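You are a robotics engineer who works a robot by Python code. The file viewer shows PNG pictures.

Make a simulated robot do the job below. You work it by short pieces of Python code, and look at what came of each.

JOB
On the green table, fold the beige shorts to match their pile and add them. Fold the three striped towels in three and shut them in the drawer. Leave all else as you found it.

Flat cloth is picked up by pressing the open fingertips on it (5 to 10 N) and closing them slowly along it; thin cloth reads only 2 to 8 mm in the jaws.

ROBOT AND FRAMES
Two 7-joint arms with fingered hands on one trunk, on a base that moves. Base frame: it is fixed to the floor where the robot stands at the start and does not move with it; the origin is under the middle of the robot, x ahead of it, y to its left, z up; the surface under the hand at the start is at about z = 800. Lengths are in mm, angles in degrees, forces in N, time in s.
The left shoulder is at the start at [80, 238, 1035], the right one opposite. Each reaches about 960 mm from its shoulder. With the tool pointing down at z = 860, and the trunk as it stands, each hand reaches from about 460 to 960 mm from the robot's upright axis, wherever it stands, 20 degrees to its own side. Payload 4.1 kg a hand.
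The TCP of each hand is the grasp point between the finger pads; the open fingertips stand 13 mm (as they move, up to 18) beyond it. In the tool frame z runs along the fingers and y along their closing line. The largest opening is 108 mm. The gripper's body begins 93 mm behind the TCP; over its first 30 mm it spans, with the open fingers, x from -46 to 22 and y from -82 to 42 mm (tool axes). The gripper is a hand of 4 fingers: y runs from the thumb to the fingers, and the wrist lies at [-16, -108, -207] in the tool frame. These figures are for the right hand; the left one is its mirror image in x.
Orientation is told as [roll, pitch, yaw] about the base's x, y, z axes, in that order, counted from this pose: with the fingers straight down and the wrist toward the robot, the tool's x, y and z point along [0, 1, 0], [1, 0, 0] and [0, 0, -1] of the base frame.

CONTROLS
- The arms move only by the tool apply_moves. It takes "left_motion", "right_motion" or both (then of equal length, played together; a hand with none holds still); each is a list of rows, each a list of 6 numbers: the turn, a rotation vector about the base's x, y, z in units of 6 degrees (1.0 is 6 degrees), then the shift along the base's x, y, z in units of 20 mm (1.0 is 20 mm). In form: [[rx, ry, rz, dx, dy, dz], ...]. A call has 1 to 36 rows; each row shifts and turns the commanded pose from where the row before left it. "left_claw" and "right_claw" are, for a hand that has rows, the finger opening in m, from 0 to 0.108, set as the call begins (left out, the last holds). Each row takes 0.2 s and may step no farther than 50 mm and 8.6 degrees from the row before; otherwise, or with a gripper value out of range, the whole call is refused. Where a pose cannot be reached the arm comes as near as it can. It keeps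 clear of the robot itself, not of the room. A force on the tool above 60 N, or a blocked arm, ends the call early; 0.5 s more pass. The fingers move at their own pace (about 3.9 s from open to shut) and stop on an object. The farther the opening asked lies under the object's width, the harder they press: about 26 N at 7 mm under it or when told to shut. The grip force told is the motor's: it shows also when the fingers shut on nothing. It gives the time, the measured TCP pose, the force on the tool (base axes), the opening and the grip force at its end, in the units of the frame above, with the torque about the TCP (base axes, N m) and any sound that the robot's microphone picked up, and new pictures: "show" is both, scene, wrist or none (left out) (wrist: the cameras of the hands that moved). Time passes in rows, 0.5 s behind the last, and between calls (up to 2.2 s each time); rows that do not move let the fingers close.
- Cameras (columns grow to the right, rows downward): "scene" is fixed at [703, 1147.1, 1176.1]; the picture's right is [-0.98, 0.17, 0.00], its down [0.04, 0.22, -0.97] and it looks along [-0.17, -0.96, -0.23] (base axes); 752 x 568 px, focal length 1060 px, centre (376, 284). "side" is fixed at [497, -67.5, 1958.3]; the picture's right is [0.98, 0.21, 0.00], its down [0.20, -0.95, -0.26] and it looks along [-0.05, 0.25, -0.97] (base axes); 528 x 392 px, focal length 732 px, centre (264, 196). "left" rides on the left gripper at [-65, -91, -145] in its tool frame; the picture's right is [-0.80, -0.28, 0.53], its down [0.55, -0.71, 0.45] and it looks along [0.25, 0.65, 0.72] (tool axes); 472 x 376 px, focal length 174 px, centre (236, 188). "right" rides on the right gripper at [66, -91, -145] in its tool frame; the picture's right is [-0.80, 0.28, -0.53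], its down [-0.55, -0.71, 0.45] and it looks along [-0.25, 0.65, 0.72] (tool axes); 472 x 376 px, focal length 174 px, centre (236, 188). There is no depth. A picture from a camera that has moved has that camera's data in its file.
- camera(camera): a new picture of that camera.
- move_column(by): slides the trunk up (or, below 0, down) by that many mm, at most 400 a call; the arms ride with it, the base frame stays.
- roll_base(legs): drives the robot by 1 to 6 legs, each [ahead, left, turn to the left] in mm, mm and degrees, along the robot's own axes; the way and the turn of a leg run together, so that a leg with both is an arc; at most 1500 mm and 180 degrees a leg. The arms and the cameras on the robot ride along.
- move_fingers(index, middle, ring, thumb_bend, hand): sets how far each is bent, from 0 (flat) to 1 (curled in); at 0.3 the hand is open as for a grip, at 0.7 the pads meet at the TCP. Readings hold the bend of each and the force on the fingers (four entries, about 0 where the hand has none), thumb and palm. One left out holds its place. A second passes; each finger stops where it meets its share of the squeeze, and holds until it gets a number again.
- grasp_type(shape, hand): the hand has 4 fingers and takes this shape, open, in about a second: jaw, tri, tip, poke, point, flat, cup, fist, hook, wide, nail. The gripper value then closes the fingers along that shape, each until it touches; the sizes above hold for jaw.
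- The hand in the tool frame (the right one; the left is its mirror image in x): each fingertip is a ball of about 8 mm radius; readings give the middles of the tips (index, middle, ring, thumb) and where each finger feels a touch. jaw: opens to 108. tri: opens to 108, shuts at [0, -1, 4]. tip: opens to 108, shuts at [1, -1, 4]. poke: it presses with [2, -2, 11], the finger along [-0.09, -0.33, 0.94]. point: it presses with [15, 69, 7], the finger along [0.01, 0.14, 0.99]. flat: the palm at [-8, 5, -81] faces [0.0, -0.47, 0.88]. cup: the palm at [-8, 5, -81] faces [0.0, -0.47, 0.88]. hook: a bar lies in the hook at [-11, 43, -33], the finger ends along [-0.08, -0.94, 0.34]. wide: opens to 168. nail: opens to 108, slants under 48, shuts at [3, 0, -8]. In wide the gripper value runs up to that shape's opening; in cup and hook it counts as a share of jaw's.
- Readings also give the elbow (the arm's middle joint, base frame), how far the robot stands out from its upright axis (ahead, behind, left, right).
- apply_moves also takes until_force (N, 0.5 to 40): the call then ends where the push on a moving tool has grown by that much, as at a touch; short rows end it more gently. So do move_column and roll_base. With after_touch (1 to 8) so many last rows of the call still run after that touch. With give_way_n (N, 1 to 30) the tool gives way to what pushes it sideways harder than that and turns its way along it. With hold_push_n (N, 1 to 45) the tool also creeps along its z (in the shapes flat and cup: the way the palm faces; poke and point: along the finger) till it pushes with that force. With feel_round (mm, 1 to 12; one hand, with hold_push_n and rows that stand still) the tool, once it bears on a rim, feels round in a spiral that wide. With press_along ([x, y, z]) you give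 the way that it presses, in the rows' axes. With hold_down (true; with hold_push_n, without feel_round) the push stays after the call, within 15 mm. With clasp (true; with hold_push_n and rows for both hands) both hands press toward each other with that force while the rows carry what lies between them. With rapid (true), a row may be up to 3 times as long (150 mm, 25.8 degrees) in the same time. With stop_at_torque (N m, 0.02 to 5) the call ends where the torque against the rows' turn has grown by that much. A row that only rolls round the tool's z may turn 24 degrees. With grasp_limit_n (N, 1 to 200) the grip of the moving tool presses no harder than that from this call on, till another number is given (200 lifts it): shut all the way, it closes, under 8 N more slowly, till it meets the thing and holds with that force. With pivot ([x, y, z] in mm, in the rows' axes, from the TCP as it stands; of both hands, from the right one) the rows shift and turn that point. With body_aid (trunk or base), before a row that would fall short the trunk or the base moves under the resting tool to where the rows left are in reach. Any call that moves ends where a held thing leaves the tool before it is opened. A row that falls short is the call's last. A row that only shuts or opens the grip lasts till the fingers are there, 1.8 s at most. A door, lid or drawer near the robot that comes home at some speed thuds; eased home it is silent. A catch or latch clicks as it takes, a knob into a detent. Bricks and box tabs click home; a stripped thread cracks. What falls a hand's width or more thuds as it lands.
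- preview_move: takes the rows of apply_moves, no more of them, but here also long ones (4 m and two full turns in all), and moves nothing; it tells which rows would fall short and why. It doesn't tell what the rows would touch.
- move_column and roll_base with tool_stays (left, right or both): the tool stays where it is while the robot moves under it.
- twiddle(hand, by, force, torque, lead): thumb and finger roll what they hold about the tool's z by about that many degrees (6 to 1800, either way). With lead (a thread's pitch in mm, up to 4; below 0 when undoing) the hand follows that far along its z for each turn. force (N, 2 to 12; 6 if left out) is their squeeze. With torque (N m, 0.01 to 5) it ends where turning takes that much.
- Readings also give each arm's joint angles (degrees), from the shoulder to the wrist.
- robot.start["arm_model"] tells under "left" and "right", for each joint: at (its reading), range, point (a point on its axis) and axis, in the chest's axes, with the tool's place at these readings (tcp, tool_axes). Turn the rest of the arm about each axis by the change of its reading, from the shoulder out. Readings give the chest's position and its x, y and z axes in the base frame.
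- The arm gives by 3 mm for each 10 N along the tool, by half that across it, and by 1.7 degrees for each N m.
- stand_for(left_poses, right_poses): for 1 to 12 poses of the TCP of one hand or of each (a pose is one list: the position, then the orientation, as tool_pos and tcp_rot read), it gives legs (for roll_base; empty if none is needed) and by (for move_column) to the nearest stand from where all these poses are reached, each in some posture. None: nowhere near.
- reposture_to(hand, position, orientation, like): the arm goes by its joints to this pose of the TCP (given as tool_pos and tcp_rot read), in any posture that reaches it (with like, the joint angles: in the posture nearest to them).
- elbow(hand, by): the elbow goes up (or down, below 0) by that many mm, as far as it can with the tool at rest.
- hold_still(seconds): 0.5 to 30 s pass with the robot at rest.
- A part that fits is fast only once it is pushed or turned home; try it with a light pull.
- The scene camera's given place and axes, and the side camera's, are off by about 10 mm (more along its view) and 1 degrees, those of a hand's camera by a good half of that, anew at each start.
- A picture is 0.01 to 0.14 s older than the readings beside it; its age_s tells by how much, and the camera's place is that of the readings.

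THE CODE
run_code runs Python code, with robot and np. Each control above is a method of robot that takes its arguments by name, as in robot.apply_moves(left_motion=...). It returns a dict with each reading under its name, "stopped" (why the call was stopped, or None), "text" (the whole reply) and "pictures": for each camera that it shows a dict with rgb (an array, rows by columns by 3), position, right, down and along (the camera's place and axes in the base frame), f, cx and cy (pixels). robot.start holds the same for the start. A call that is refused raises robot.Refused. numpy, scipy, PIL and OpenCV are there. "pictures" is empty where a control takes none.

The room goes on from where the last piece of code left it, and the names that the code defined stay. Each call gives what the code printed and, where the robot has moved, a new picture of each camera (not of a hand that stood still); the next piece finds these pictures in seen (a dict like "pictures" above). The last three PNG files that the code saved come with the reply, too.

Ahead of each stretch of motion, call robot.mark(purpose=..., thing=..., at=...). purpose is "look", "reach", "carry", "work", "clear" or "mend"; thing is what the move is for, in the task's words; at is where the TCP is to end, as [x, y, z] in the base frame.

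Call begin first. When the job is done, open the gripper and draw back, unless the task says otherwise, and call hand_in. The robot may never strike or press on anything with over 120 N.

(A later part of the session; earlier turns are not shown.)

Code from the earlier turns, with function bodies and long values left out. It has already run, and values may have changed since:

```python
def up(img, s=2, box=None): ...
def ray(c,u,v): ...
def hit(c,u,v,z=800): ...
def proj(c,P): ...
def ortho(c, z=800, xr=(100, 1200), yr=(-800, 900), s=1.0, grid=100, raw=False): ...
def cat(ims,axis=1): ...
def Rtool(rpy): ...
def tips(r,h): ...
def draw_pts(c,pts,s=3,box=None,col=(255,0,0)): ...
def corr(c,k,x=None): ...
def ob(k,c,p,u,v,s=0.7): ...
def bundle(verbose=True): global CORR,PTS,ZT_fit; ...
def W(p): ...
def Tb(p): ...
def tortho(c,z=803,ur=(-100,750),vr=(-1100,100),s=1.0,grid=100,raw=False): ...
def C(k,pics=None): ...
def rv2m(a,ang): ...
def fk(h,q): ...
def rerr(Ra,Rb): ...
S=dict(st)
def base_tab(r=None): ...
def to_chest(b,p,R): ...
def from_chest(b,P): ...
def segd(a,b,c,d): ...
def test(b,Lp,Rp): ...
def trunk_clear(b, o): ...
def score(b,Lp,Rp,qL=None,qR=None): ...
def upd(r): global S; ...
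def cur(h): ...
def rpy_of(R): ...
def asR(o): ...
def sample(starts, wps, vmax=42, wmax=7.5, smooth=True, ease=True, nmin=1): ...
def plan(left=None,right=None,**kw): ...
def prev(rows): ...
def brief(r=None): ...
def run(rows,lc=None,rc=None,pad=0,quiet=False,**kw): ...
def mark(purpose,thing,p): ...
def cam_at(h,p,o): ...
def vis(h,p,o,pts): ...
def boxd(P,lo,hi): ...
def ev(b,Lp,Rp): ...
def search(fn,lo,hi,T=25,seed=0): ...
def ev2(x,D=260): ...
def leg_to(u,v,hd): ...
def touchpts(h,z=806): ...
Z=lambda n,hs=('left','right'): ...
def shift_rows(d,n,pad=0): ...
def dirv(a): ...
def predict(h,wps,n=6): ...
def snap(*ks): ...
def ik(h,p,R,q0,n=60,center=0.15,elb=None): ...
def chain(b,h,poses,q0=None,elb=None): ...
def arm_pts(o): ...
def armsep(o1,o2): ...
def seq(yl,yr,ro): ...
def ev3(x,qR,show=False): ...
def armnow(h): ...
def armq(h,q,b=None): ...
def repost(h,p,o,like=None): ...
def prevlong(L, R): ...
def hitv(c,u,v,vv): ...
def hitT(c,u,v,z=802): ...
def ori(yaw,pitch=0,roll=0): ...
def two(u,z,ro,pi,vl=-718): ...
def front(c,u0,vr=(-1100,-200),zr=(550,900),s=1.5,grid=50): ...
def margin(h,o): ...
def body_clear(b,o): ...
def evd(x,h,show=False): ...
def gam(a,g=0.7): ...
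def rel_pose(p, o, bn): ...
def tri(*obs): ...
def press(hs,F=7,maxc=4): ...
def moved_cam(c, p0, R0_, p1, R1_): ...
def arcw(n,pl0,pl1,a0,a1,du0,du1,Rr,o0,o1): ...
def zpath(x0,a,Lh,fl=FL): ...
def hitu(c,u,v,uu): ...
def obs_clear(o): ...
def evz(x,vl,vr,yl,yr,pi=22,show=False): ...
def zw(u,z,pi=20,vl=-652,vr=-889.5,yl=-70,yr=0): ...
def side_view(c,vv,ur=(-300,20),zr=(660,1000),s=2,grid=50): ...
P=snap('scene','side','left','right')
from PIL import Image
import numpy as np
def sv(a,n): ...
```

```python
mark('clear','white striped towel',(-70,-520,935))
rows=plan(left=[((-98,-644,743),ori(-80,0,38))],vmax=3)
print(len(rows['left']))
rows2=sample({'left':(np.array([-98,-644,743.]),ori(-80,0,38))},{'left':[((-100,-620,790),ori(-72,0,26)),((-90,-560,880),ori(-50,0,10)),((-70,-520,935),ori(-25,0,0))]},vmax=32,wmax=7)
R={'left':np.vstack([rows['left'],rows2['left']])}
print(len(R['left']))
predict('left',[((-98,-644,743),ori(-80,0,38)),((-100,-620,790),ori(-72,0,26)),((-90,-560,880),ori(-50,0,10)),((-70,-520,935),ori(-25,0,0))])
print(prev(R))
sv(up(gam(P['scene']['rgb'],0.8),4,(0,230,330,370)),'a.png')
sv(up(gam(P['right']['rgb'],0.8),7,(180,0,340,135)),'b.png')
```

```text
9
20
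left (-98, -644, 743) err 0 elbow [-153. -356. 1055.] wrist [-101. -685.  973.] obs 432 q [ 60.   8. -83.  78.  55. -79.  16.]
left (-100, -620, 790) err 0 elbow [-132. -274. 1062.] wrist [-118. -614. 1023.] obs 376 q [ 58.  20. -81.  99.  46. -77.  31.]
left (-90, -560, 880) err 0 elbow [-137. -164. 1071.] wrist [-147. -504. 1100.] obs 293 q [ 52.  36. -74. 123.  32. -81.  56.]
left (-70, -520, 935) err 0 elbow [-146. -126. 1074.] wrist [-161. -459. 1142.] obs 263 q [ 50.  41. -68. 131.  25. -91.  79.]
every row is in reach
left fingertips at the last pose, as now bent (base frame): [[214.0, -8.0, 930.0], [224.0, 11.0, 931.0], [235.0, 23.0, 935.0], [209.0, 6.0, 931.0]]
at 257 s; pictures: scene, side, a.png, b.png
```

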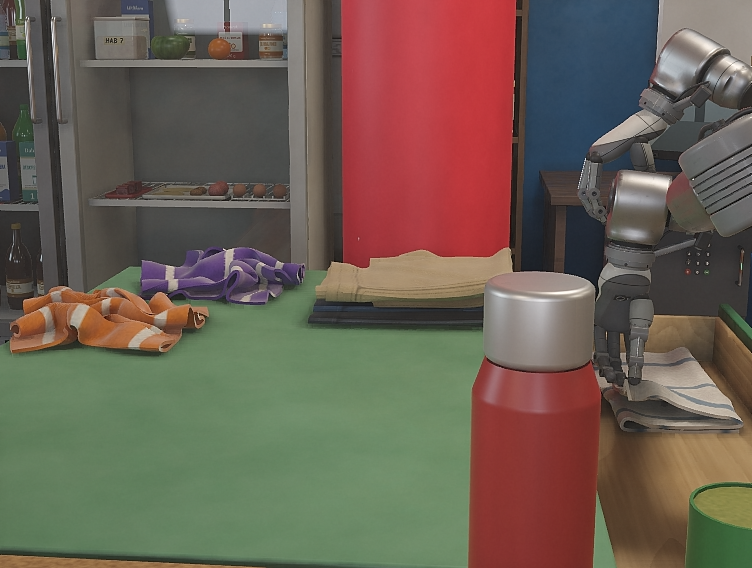

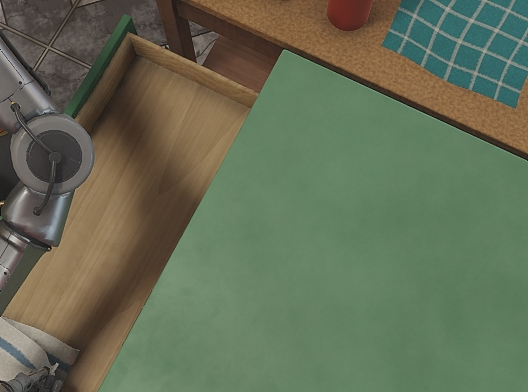

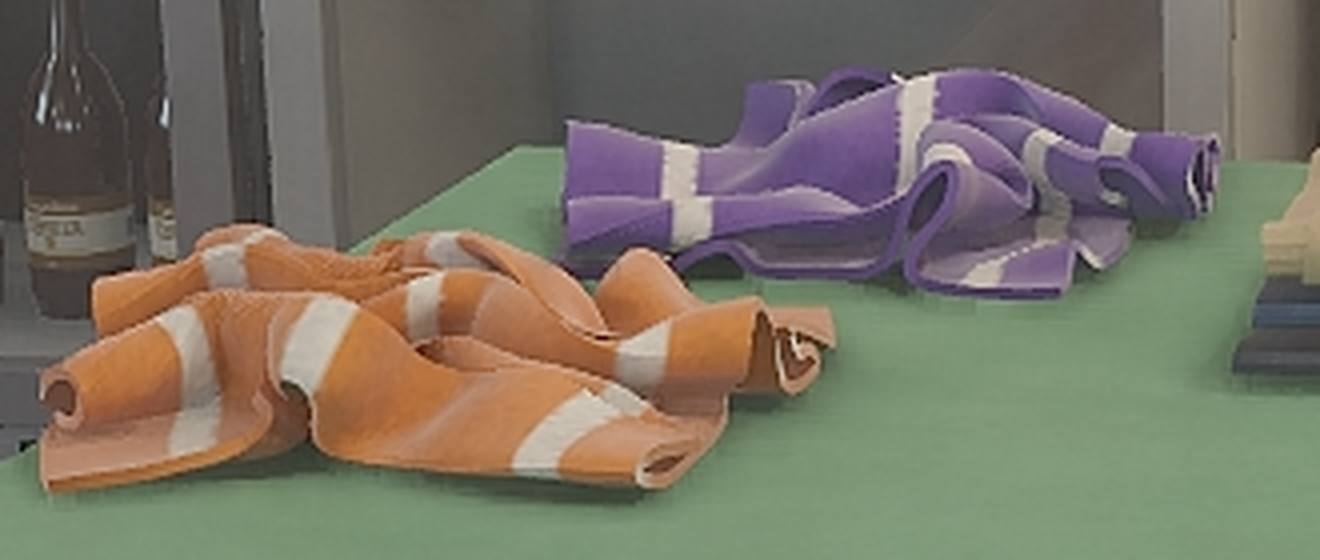

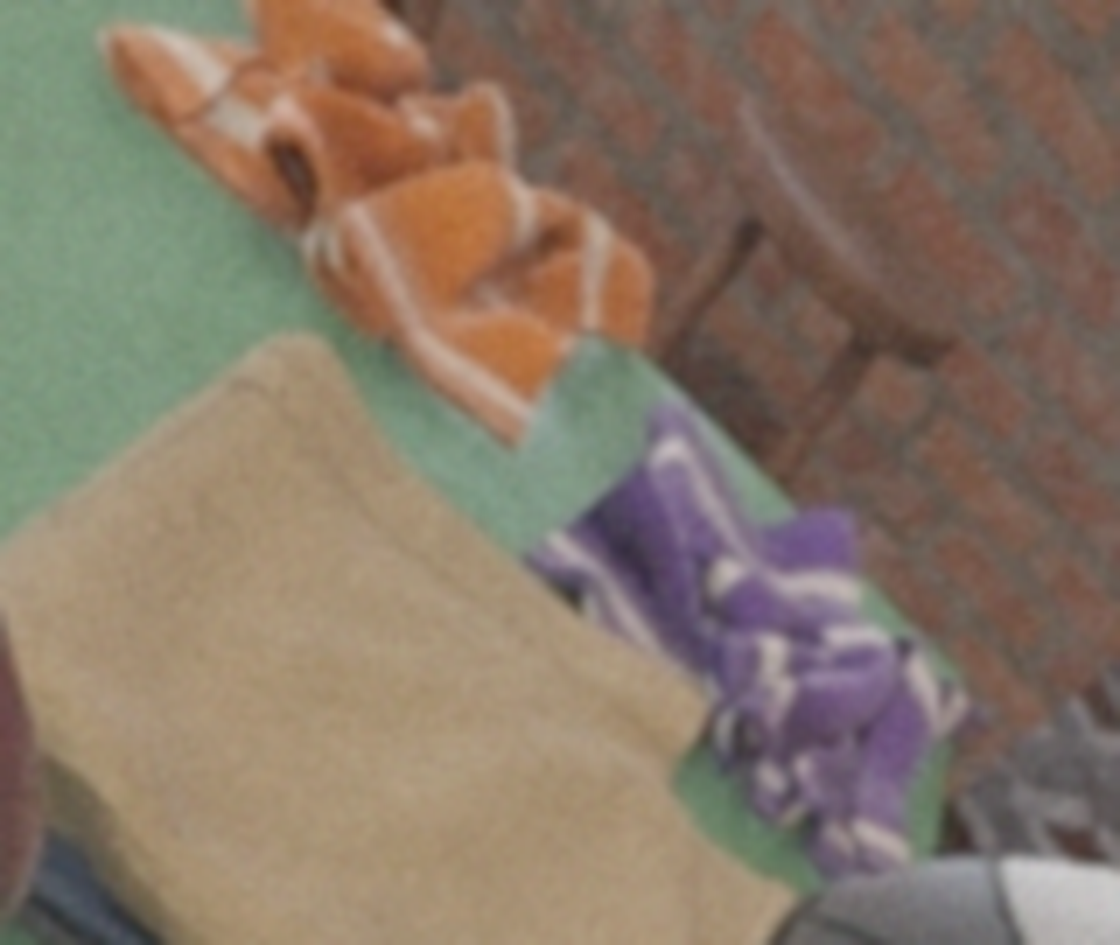

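```python
mark('clear','white striped towel',(-70,-520,935))
r=run(R,lc=36)
```

```text
t=260.9 stop=None
 left: p=[-68.9, -519.8, 935.2] rpy=[0.0, 0.2, -25.4] F=[0.3, -2.4, -1.4] w=35.0 gf=0.0 ff=[0.0, 0.0, 0.0, 0.0, 0.0, 0.0] elb=[-172.0, -138.0, 1026.0] q=[42, 36, -59, 131, 22, -96, 70]
 right: p=[-100.0, -830.0, 930.4] rpy=[0.1, 5.0, 0.1] F=[0.1, -0.2, 0.4] w=28.0 gf=0.1 ff=[0.0, 0.0, 0.1, 0.0, 0.1, 0.0] elb=[-466.0, -1044.0, 1093.0] q=[33, 59, -44, 128, 41, -77, 52]
 base=[-603.1, -459.3, -13.1, 1244.1]
 left joints allow a turn about the tool's z of: [260.0, -30.0]
 stops so far: 1
at 261 s; pictures: scene, left, side
```

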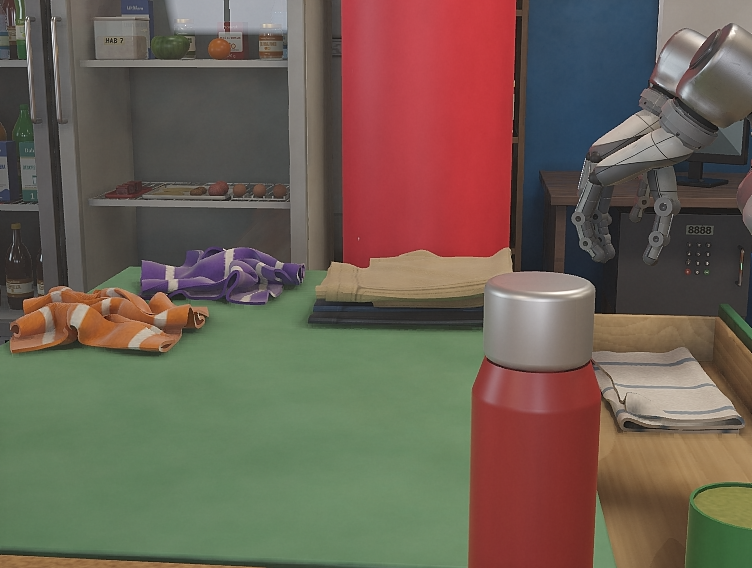

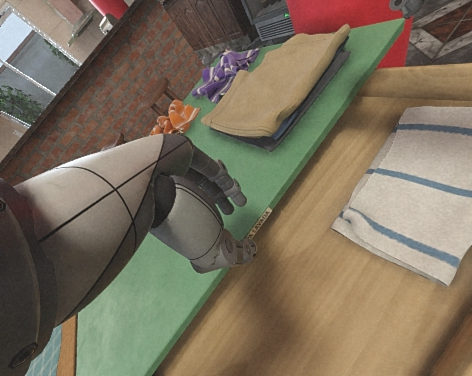

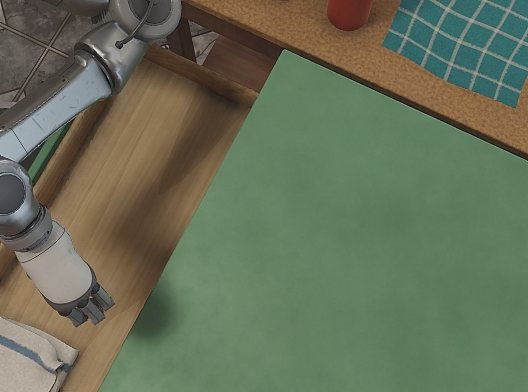

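```python
P=snap('scene','side','left','right')
sv(up(P['side']['rgb'],8,(0,300,110,392)),'a.png'); sv(up(gam(P['scene']['rgb']),6,(580,310,752,450)),'b.png'); sv(cat([up(gam(P['left']['rgb']),4,(300,80,472,300)),up(gam(P['right']['rgb']),4,(0,156,240,376))]),'c.png')
```

```text
at 261 s; pictures: a.png, b.png, c.png
```

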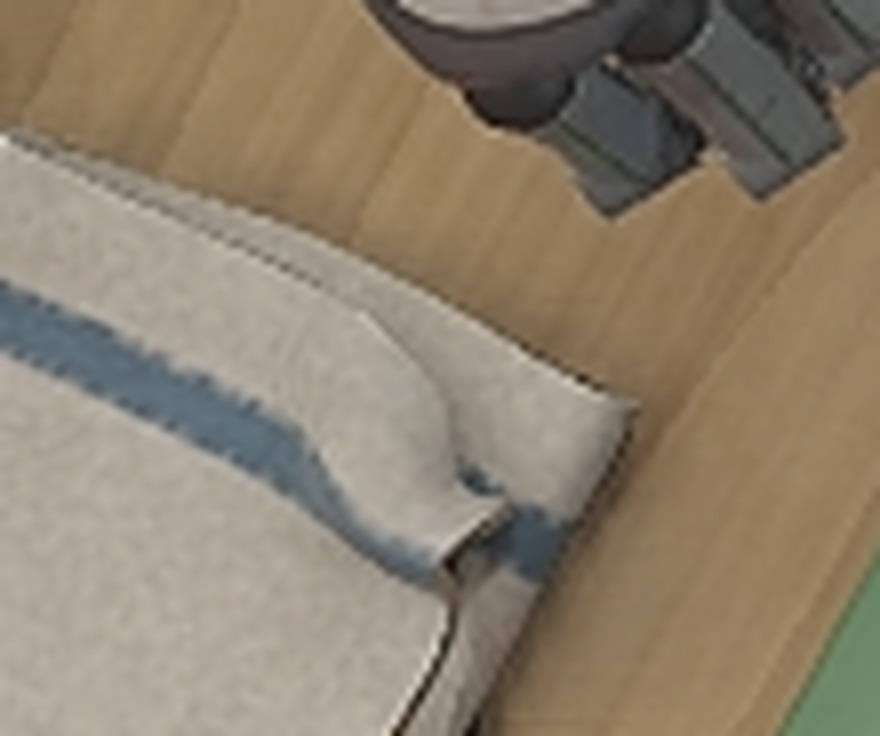

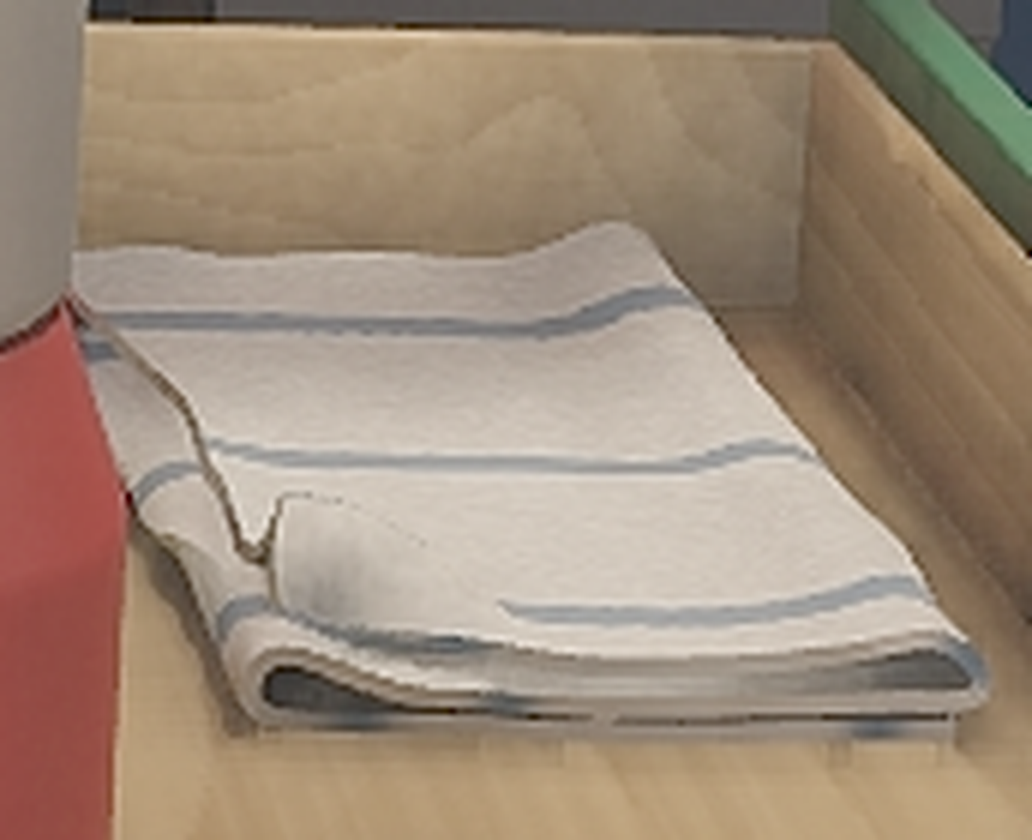

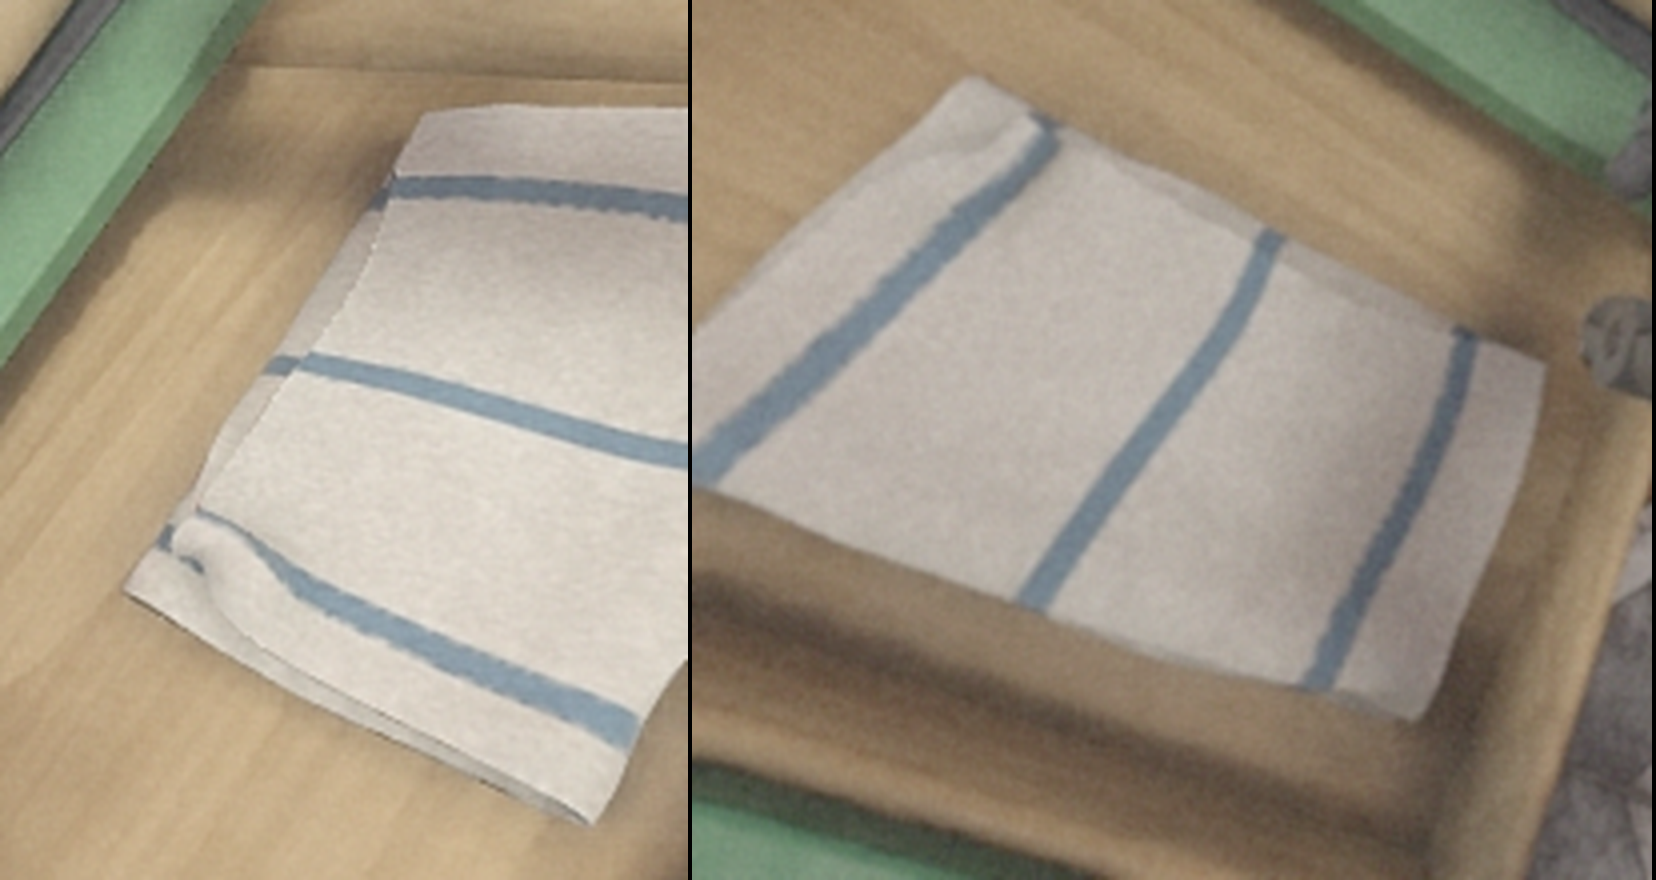

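```python
c1=P['scene']; c2=P['right']; c3=P['left']
print('corner', tri((c1,835/4,230+340/4),(c2,180+515/7,445/7)), hitT(c2,180+515/7,445/7,805))
def showchain(b,h,poses,q0=None):
    os_=chain(b,h,poses,q0)
    for (p,o),o_ in zip(poses,os_):
        print(h,np.round(p),'err',round(o_[1],1),'elb',o_[2][3].round(),'wr',o_[2][5].round(),'obs',round(obs_clear(o_)),'q',o_[0].round())
    return os_
for b0 in [(-385,-440,10),(-385,-470,8)]:
    print(b0)
    b=np.array([*b0,1244.])
    o=showchain(b,'right',[((223,-585,930),ori(23,5)),((380,-680,920),ori(5,0)),((482,-712,816),ori(0,0))])
    b=np.array([*b0,1415.])
    o2=showchain(b,'right',[((482,-712,990),ori(0,0)),((380,-560,1200),ori(20,0)),((290,-450,1335),ori(40,0)),((290,-450,1335),ori(75,0)),((290,-450,1335),ori(0,0))],o[-1][0])
    o3=showchain(b,'left',[((130,-288,1105),ori(0,0)),((200,-260,1095),ori(0,0,-45)),((280,-260,1085),ori(-2,0,-82)),((280,-360,1085),ori(-2,0,-82))])
```

```text
corner (array([ 482.9, -729.4,  801.7]), [6.8, 6.8]) [ 492.98045828 -729.86098308  805.        ]
(-385, -440, 10)
right [ 223 -585  930] err 0.0 elb [ -26. -936. 1126.] wr [ 148. -642. 1144.] obs 183 q [ 37.  64. -51. 127.  43. -69.  57.]
right [ 380 -680  920] err 0.0 elb [   2. -913. 1134.] wr [ 274. -706. 1127.] obs 184 q [ 43.  61. -52.  99.  42. -61.  56.]
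right [ 482 -712  816] err 0.0 elb [  50. -816. 1089.] wr [ 374. -728. 1023.] obs 247 q [ 49.  44. -55.  60.  44. -46.  44.]
right [ 482 -712  990] err 0.0 elb [  49. -817. 1259.] wr [ 374. -728. 1197.] obs 247 q [ 49.  44. -54.  60.  44. -46.  43.]
right [ 380 -560 1200] err 0.0 elb [  58. -867. 1366.] wr [ 284. -612. 1407.] obs 199 q [ 60.  58. -57. 102.  54. -67.  49.]
right [ 290 -450 1335] err 0.0 elb [  79. -839. 1473.] wr [ 217. -532. 1542.] obs 219 q [ 81.  60. -62. 114.  74. -69.  45.]
right [ 290 -450 1335] err 0.0 elb [  83. -832. 1466.] wr [ 278. -559. 1542.] obs 224 q [ 80.  59. -56. 102.  99. -66.  -4.]
right [ 290 -450 1335] err 0.0 elb [  84. -795. 1548.] wr [ 182. -466. 1542.] obs 260 q [ 97.  57. -84. 117.  67. -81.  93.]
left [ 130 -288 1105] err 0.0 elb [ -82.   51. 1276.] wr [  22. -272. 1312.] obs 262 q [ 55.  43. -74. 131.  26. -89.  86.]
left [ 200 -260 1095] err 0.0 elb [-179.  106. 1241.] wr [  92. -102. 1230.] obs 223 q [ 38.  52. -57. 114.  45. -34.  77.]
left [ 280 -260 1085] err 0.0 elb [ -93.   63. 1278.] wr [ 172.  -52. 1094.] obs 143 q [ 55.  46. -91.  80.  52.  33. 100.]
left [ 280 -360 1085] err 0.0 elb [ -87.   24. 1233.] wr [ 172. -152. 1094.] obs 183 q [ 50.  37. -80.  85.  57.  18.  88.]
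(-385, -470, 8)
right [ 223 -585  930] err 0.0 elb [ -10. -944. 1119.] wr [ 148. -642. 1144.] obs 166 q [ 43.  59. -56. 125.  42. -72.  59.]
right [ 380 -680  920] err 0.0 elb [  12. -926. 1132.] wr [ 274. -706. 1127.] obs 168 q [ 48.  57. -56.  98.  40. -63.  59.]
right [ 482 -712  816] err 0.0 elb [  53. -828. 1089.] wr [ 374. -728. 1023.] obs 237 q [ 52.  40. -59.  58.  43. -46.  46.]
right [ 482 -712  990] err 0.0 elb [  52. -828. 1258.] wr [ 374. -728. 1197.] obs 237 q [ 52.  40. -57.  58.  42. -47.  45.]
right [ 380 -560 1200] err 0.0 elb [  67. -874. 1365.] wr [ 284. -612. 1407.] obs 189 q [ 64.  53. -60. 100.  53. -68.  50.]
right [ 290 -450 1335] err 0.0 elb [  86. -843. 1476.] wr [ 217. -532. 1542.] obs 213 q [ 84.  54. -65. 110.  72. -69.  46.]
right [ 290 -450 1335] err 0.0 elb [  90. -837. 1468.] wr [ 278. -559. 1542.] obs 218 q [ 82.  52. -58.  99.  98. -66.  -3.]
right [ 290 -450 1335] err 0.0 elb [  87. -796. 1553.] wr [ 182. -466. 1542.] obs 258 q [100.  50. -85. 112.  67. -81.  94.]
left [ 130 -288 1105] err 0.0 elb [-100.   44. 1274.] wr [  22. -272. 1312.] obs 270 q [ 50.  49. -70. 133.  26. -87.  83.]
left [ 200 -260 1095] err 0.0 elb [-188.   93. 1258.] wr [  92. -102. 1230.] obs 237 q [ 35.  58. -54. 115.  50. -31.  73.]
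left [ 280 -260 1085] err 0.0 elb [ -94.   45. 1285.] wr [ 172.  -52. 1094.] obs 147 q [ 54.  50. -92.  79.  50.  36. 103.]
left [ 280 -360 1085] err 0.0 elb [ -88.   13. 1244.] wr [ 172. -152. 1094.] obs 193 q [ 49.  43. -81.  86.  55.  21.  91.]
at 261 s; pictures: none, as the robot has not moved
```

```python
mark('reach','orange striped towel',(440,-700,900))
leg=leg_to(-385,-440,10); print(leg)
r=upd(robot.roll_base(legs=[leg])); brief(r)
if not r['stopped']:
    rows=plan(right=[((340,-660,925),ori(8,2)),((440,-700,900),ori(0,0))],vmax=40)
    predict('right',[((340,-660,925),ori(8,2)),((440,-700,900),ori(0,0))])
    r=run(rows,rc=34)
```

```text
[219.0, 25.4, 23.1]
t=263.3 stop=None
 left: p=[130.6, -285.1, 934.3] rpy=[0.1, 0.3, -2.3] F=[0.3, -1.0, 2.8] w=35.0 gf=0.1 ff=[0.0, 0.1, 0.0, 0.0, 0.0, 0.0] elb=[-115.0, 25.0, 1026.0] q=[42, 36, -59, 131, 22, -96, 70]
 right: p=[224.6, -582.0, 929.9] rpy=[0.1, 5.1, 23.3] F=[-0.1, -0.9, 0.8] w=28.0 gf=0.1 ff=[0.0, 0.1, 0.0, 0.1, 0.1, 0.0] elb=[-28.0, -923.0, 1093.0] q=[33, 59, -44, 128, 41, -77, 52]
 base=[-383.0, -441.0, 10.3, 1244.0]
 stops so far: 1
right (340, -660, 925) err 0 elbow [ -13. -917. 1105.] wrist [ 242. -691. 1136.] obs 190 q [ 37.  59. -43. 107.  41. -69.  53.]
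right (440, -700, 900) err 0 elbow [  26. -870. 1101.] wrist [ 332. -716. 1107.] obs 210 q [ 44.  52. -45.  83.  40. -61.  49.]
t=265.1 stop=None
 left: p=[130.0, -285.8, 934.9] rpy=[0.1, 0.2, -2.3] F=[0.1, -0.2, 1.7] w=35.0 gf=0.0 ff=[0.1, 0.1, 0.1, 0.1, 0.0, 0.1] elb=[-115.0, 24.0, 1026.0] q=[42, 36, -60, 131, 22, -96, 70]
 right: p=[439.0, -700.2, 899.9] rpy=[0.1, 0.2, 0.3] F=[0.1, -0.2, -0.5] w=34.8 gf=0.1 ff=[0.0, 0.0, 0.1, 0.0, 0.0, 0.0] elb=[21.0, -869.0, 1090.0] q=[42, 51, -41, 84, 39, -64, 47]
 base=[-383.0, -441.0, 10.3, 1244.1]
 right joints allow a turn about the tool's z of: [100.0, -80.0]
 stops so far: 1
at 265 s; pictures: scene, right, left, side
```

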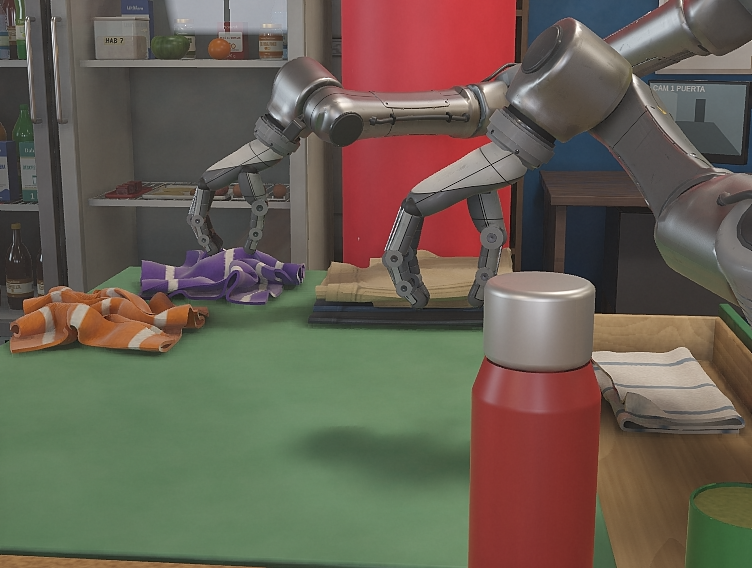

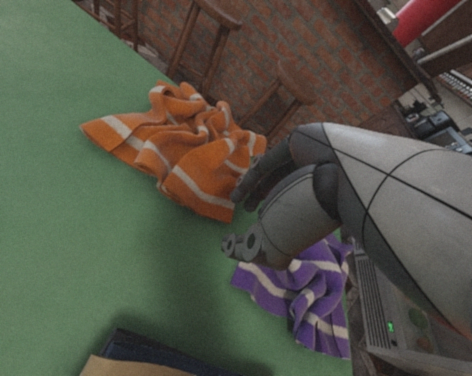

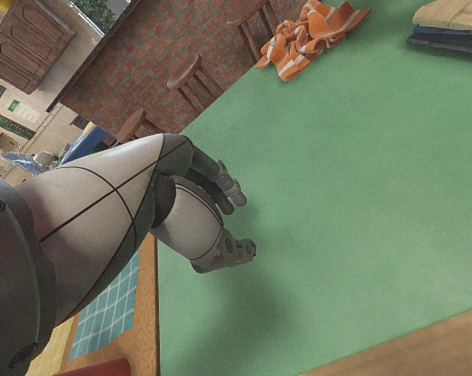

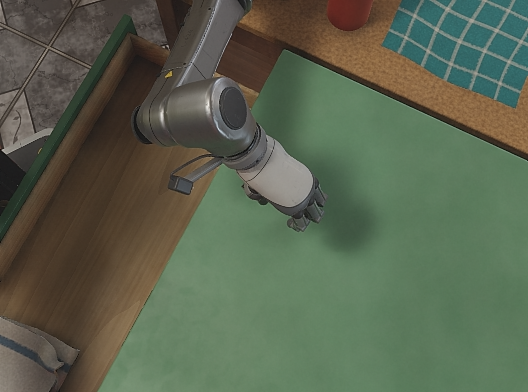

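```python
Pold=P
P=snap('scene','side','left','right')
sv(up(gam(P['right']['rgb'],0.8),5,(60,60,300,260)),'a.png')
sv(tortho(P['right'],806,(360,720),(-860,-440),2.5,50),'b.png')
sv(cat([up(gam(P['scene']['rgb'],0.8),8,(110,270,230,365)),up(gam(P['left']['rgb'],0.8),8,(250,0,380,95))]),'c.png')
```

```text
at 265 s; pictures: a.png, b.png
```

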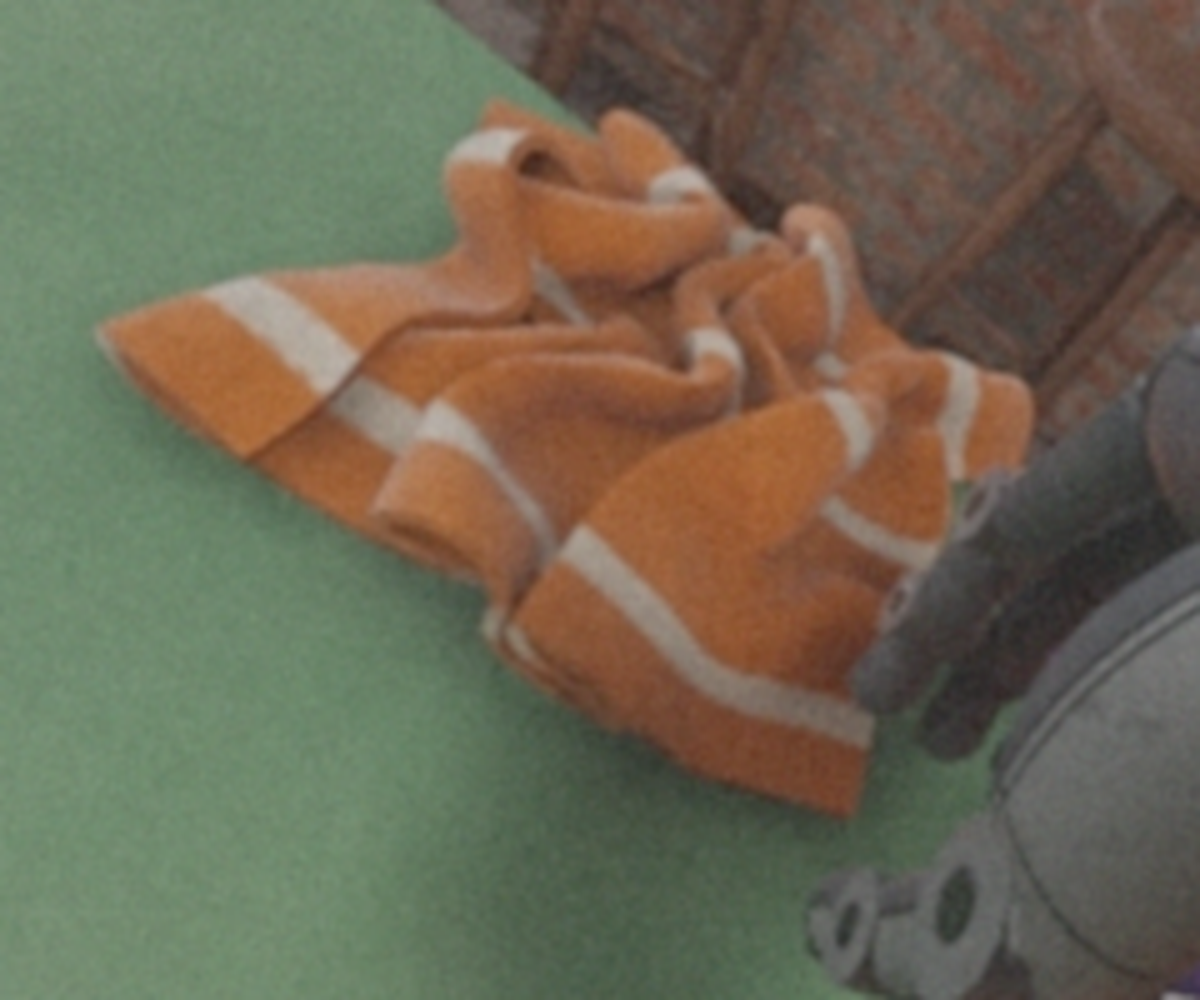

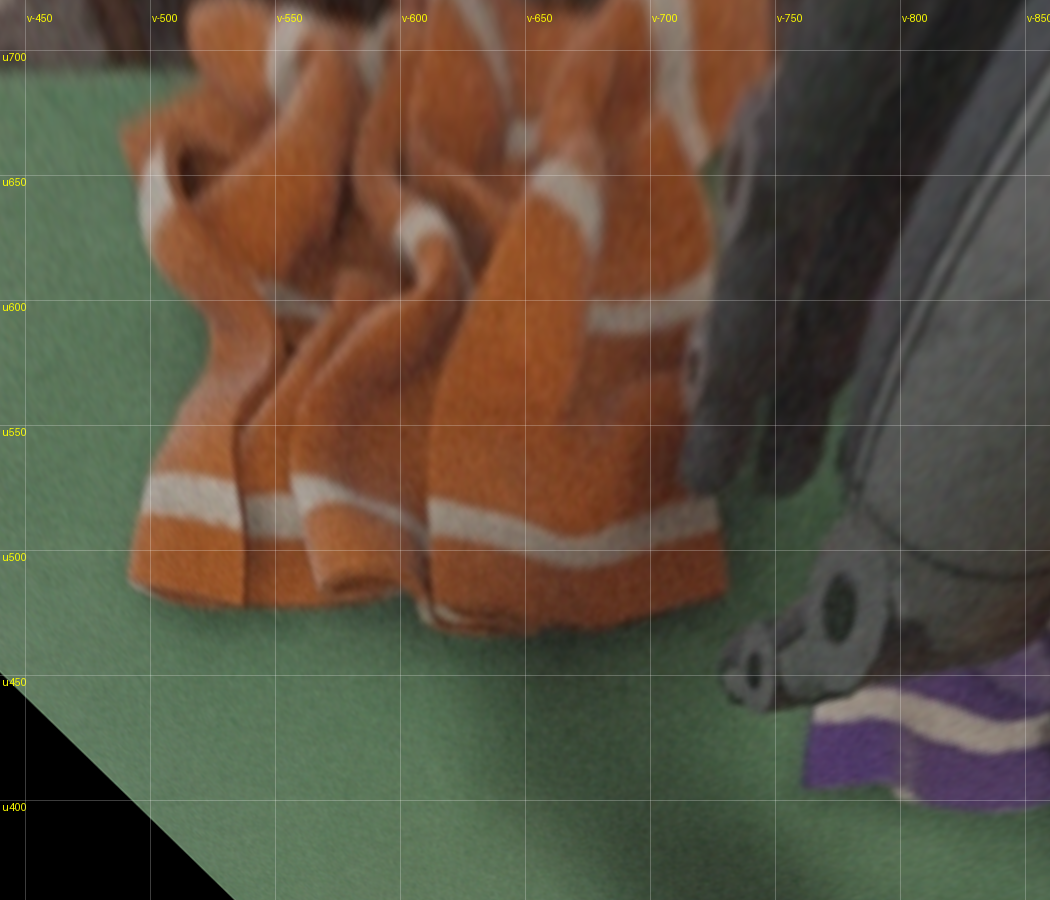

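```python
sv(up(gam(P['scene']['rgb'],0.8),10,(110,270,230,365)),'a.png'); sv(up(gam(P['left']['rgb'],0.8),10,(270,0,390,90)),'b.png')
print(tri((P['right'],60+852/5,60+817/5),(Pold['right'],180+515/7,445/7)))
print(tri((P['right'],60+852/5,60+817/5),(P['scene'],835/4,230+312/4)))
print(tri((P['right'],60+852/5,60+817/5),(P['left'],368.5,9.5)))
print(tri((P['right'],60+852/5,60+817/5),(P['left'],368.5,9.5),(P['scene'],835/4,230+312/4)))
print(Tb(tips(S,'right')).round(1))
```

```text
(array([ 481.8, -730.1,  809.2]), [0.5, 0.5])
(array([ 481.9, -730.9,  805.7]), [1.4, 1.4])
(array([ 483.5, -728.8,  808.1]), [1.8, 1.8])
(array([ 482.2, -728.7,  807.4]), [1.5, 2.8, 2.8])
[[ 462.8 -690.9  895.2]
 [ 462.4 -710.1  895.2]
 [ 464.5 -727.9  900.2]
 [ 414.  -702.2  897.1]]
at 265 s; pictures: a.png, b.png
```

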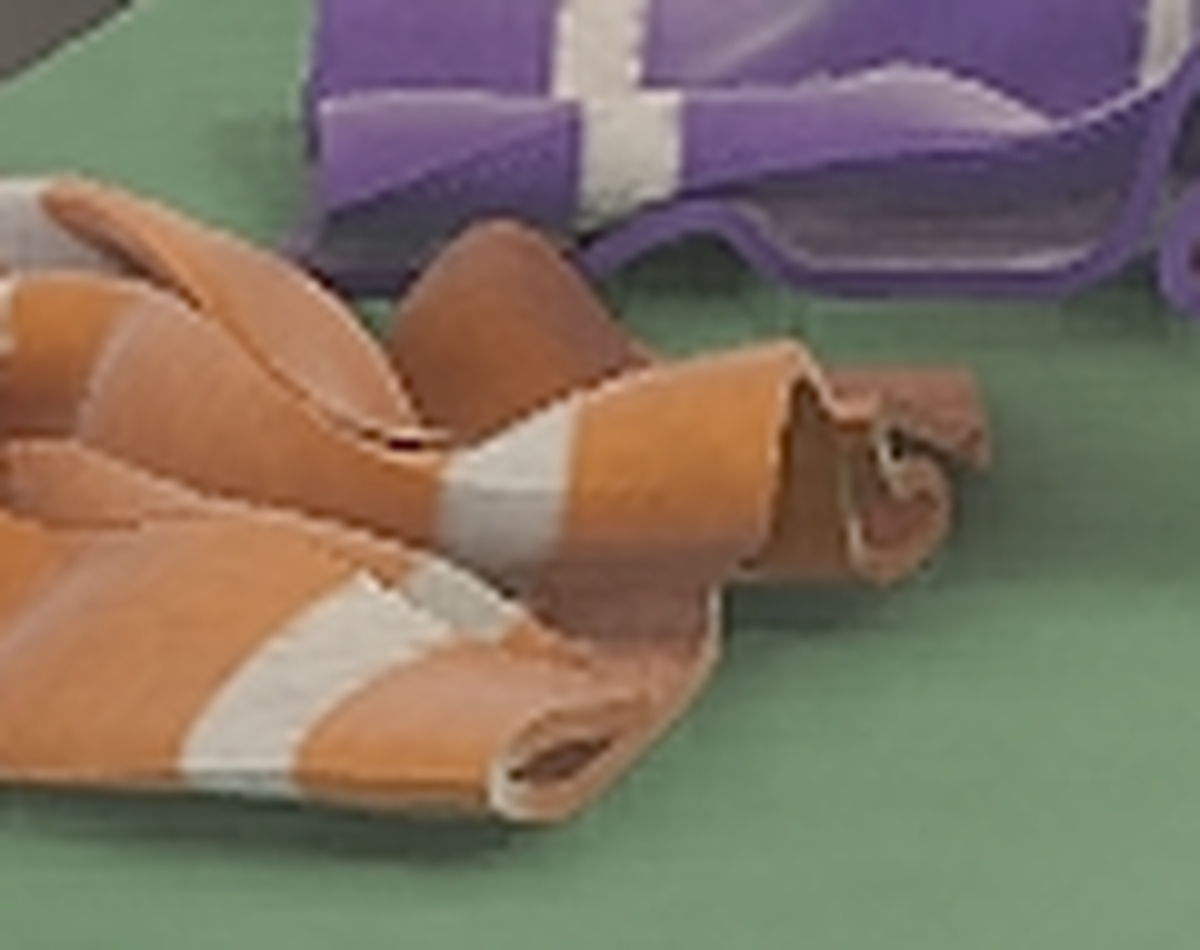

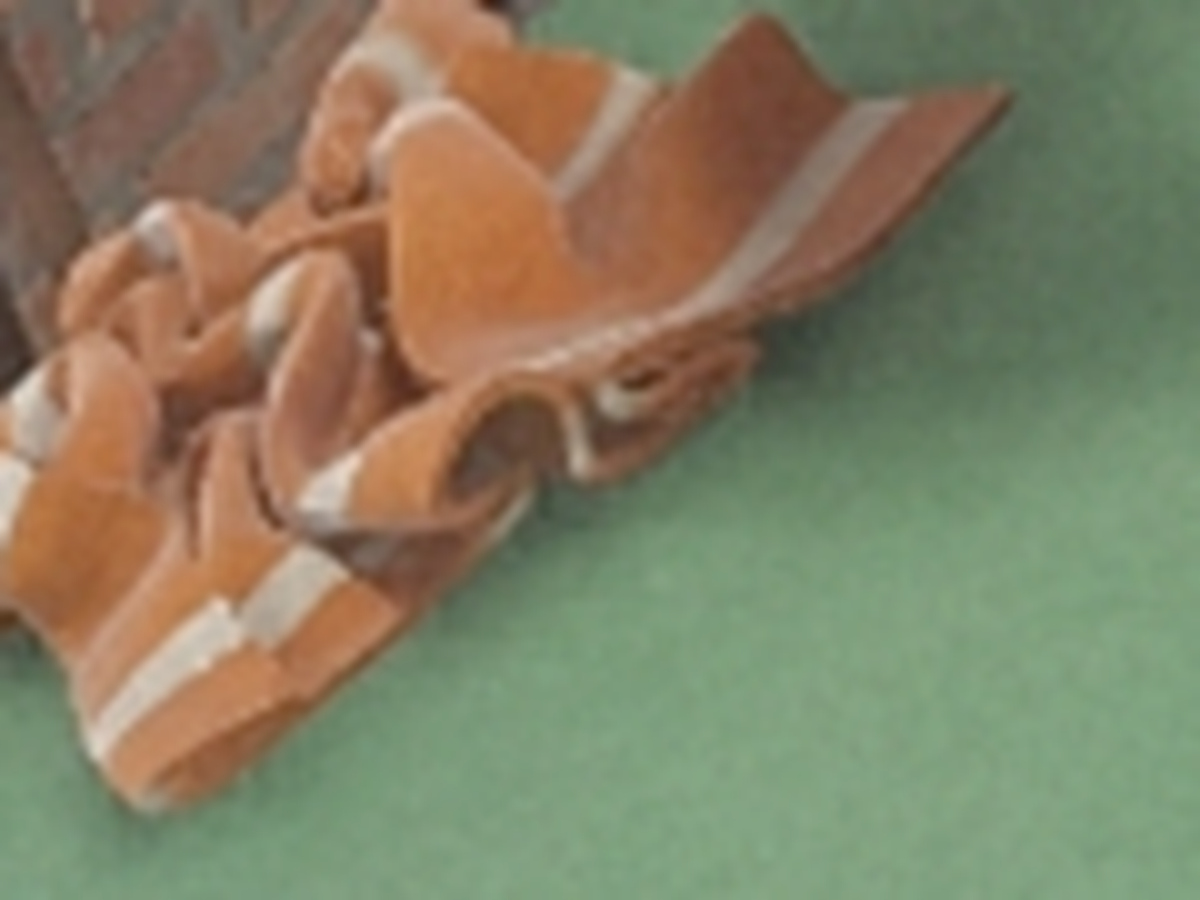

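```python
mark('reach','orange striped towel',(500,-711,816))
rows=plan(right=[((490,-710,868),ori(7,0)),((500,-711,840),ori(8,0)),((500,-711,820),ori(8,0))],vmax=22)
r=run(rows,rc=30)
press(('right',))
P=snap('right','scene','left')
print(Tb(tips(S,'right')).round(1))
sv(up(gam(P['right']['rgb'],0.7),6,(140,130,320,290)),'a.png')
sv(cat([up(gam(P['scene']['rgb'],0.8),7,(130,255,250,345)),up(gam(P['left']['rgb'],0.8),7,(290,0,410,90))]),'b.png')
```

```text
t=266.8 stop=None
 left: p=[129.8, -285.7, 934.9] rpy=[0.1, 0.2, -2.3] F=[-0.4, -0.3, 2.1] w=35.0 gf=0.0 ff=[0.1, 0.0, 0.0, 0.0, 0.0, 0.1] elb=[-115.0, 25.0, 1026.0] q=[42, 36, -60, 131, 22, -96, 70]
 right: p=[500.6, -711.4, 819.5] rpy=[0.1, -0.2, 7.9] F=[1.1, 0.6, 0.1] w=29.6 gf=0.0 ff=[0.0, 0.0, 0.1, 0.0, 0.0, 0.0] elb=[57.0, -801.0, 1082.0] q=[49, 42, -46, 55, 49, -45, 25]
 base=[-383.0, -441.0, 10.3, 1244.1]
 right joints allow a turn about the tool's z of: [60.0, -20.0]
 stops so far: 1
press [np.float64(815.7)] [6.6]
[[ 522.5 -698.9  811.9]
 [ 524.6 -718.   811.7]
 [ 528.6 -735.4  816. ]
 [ 477.5 -715.4  812. ]]
at 268 s; pictures: scene, right, side, a.png, b.png
```

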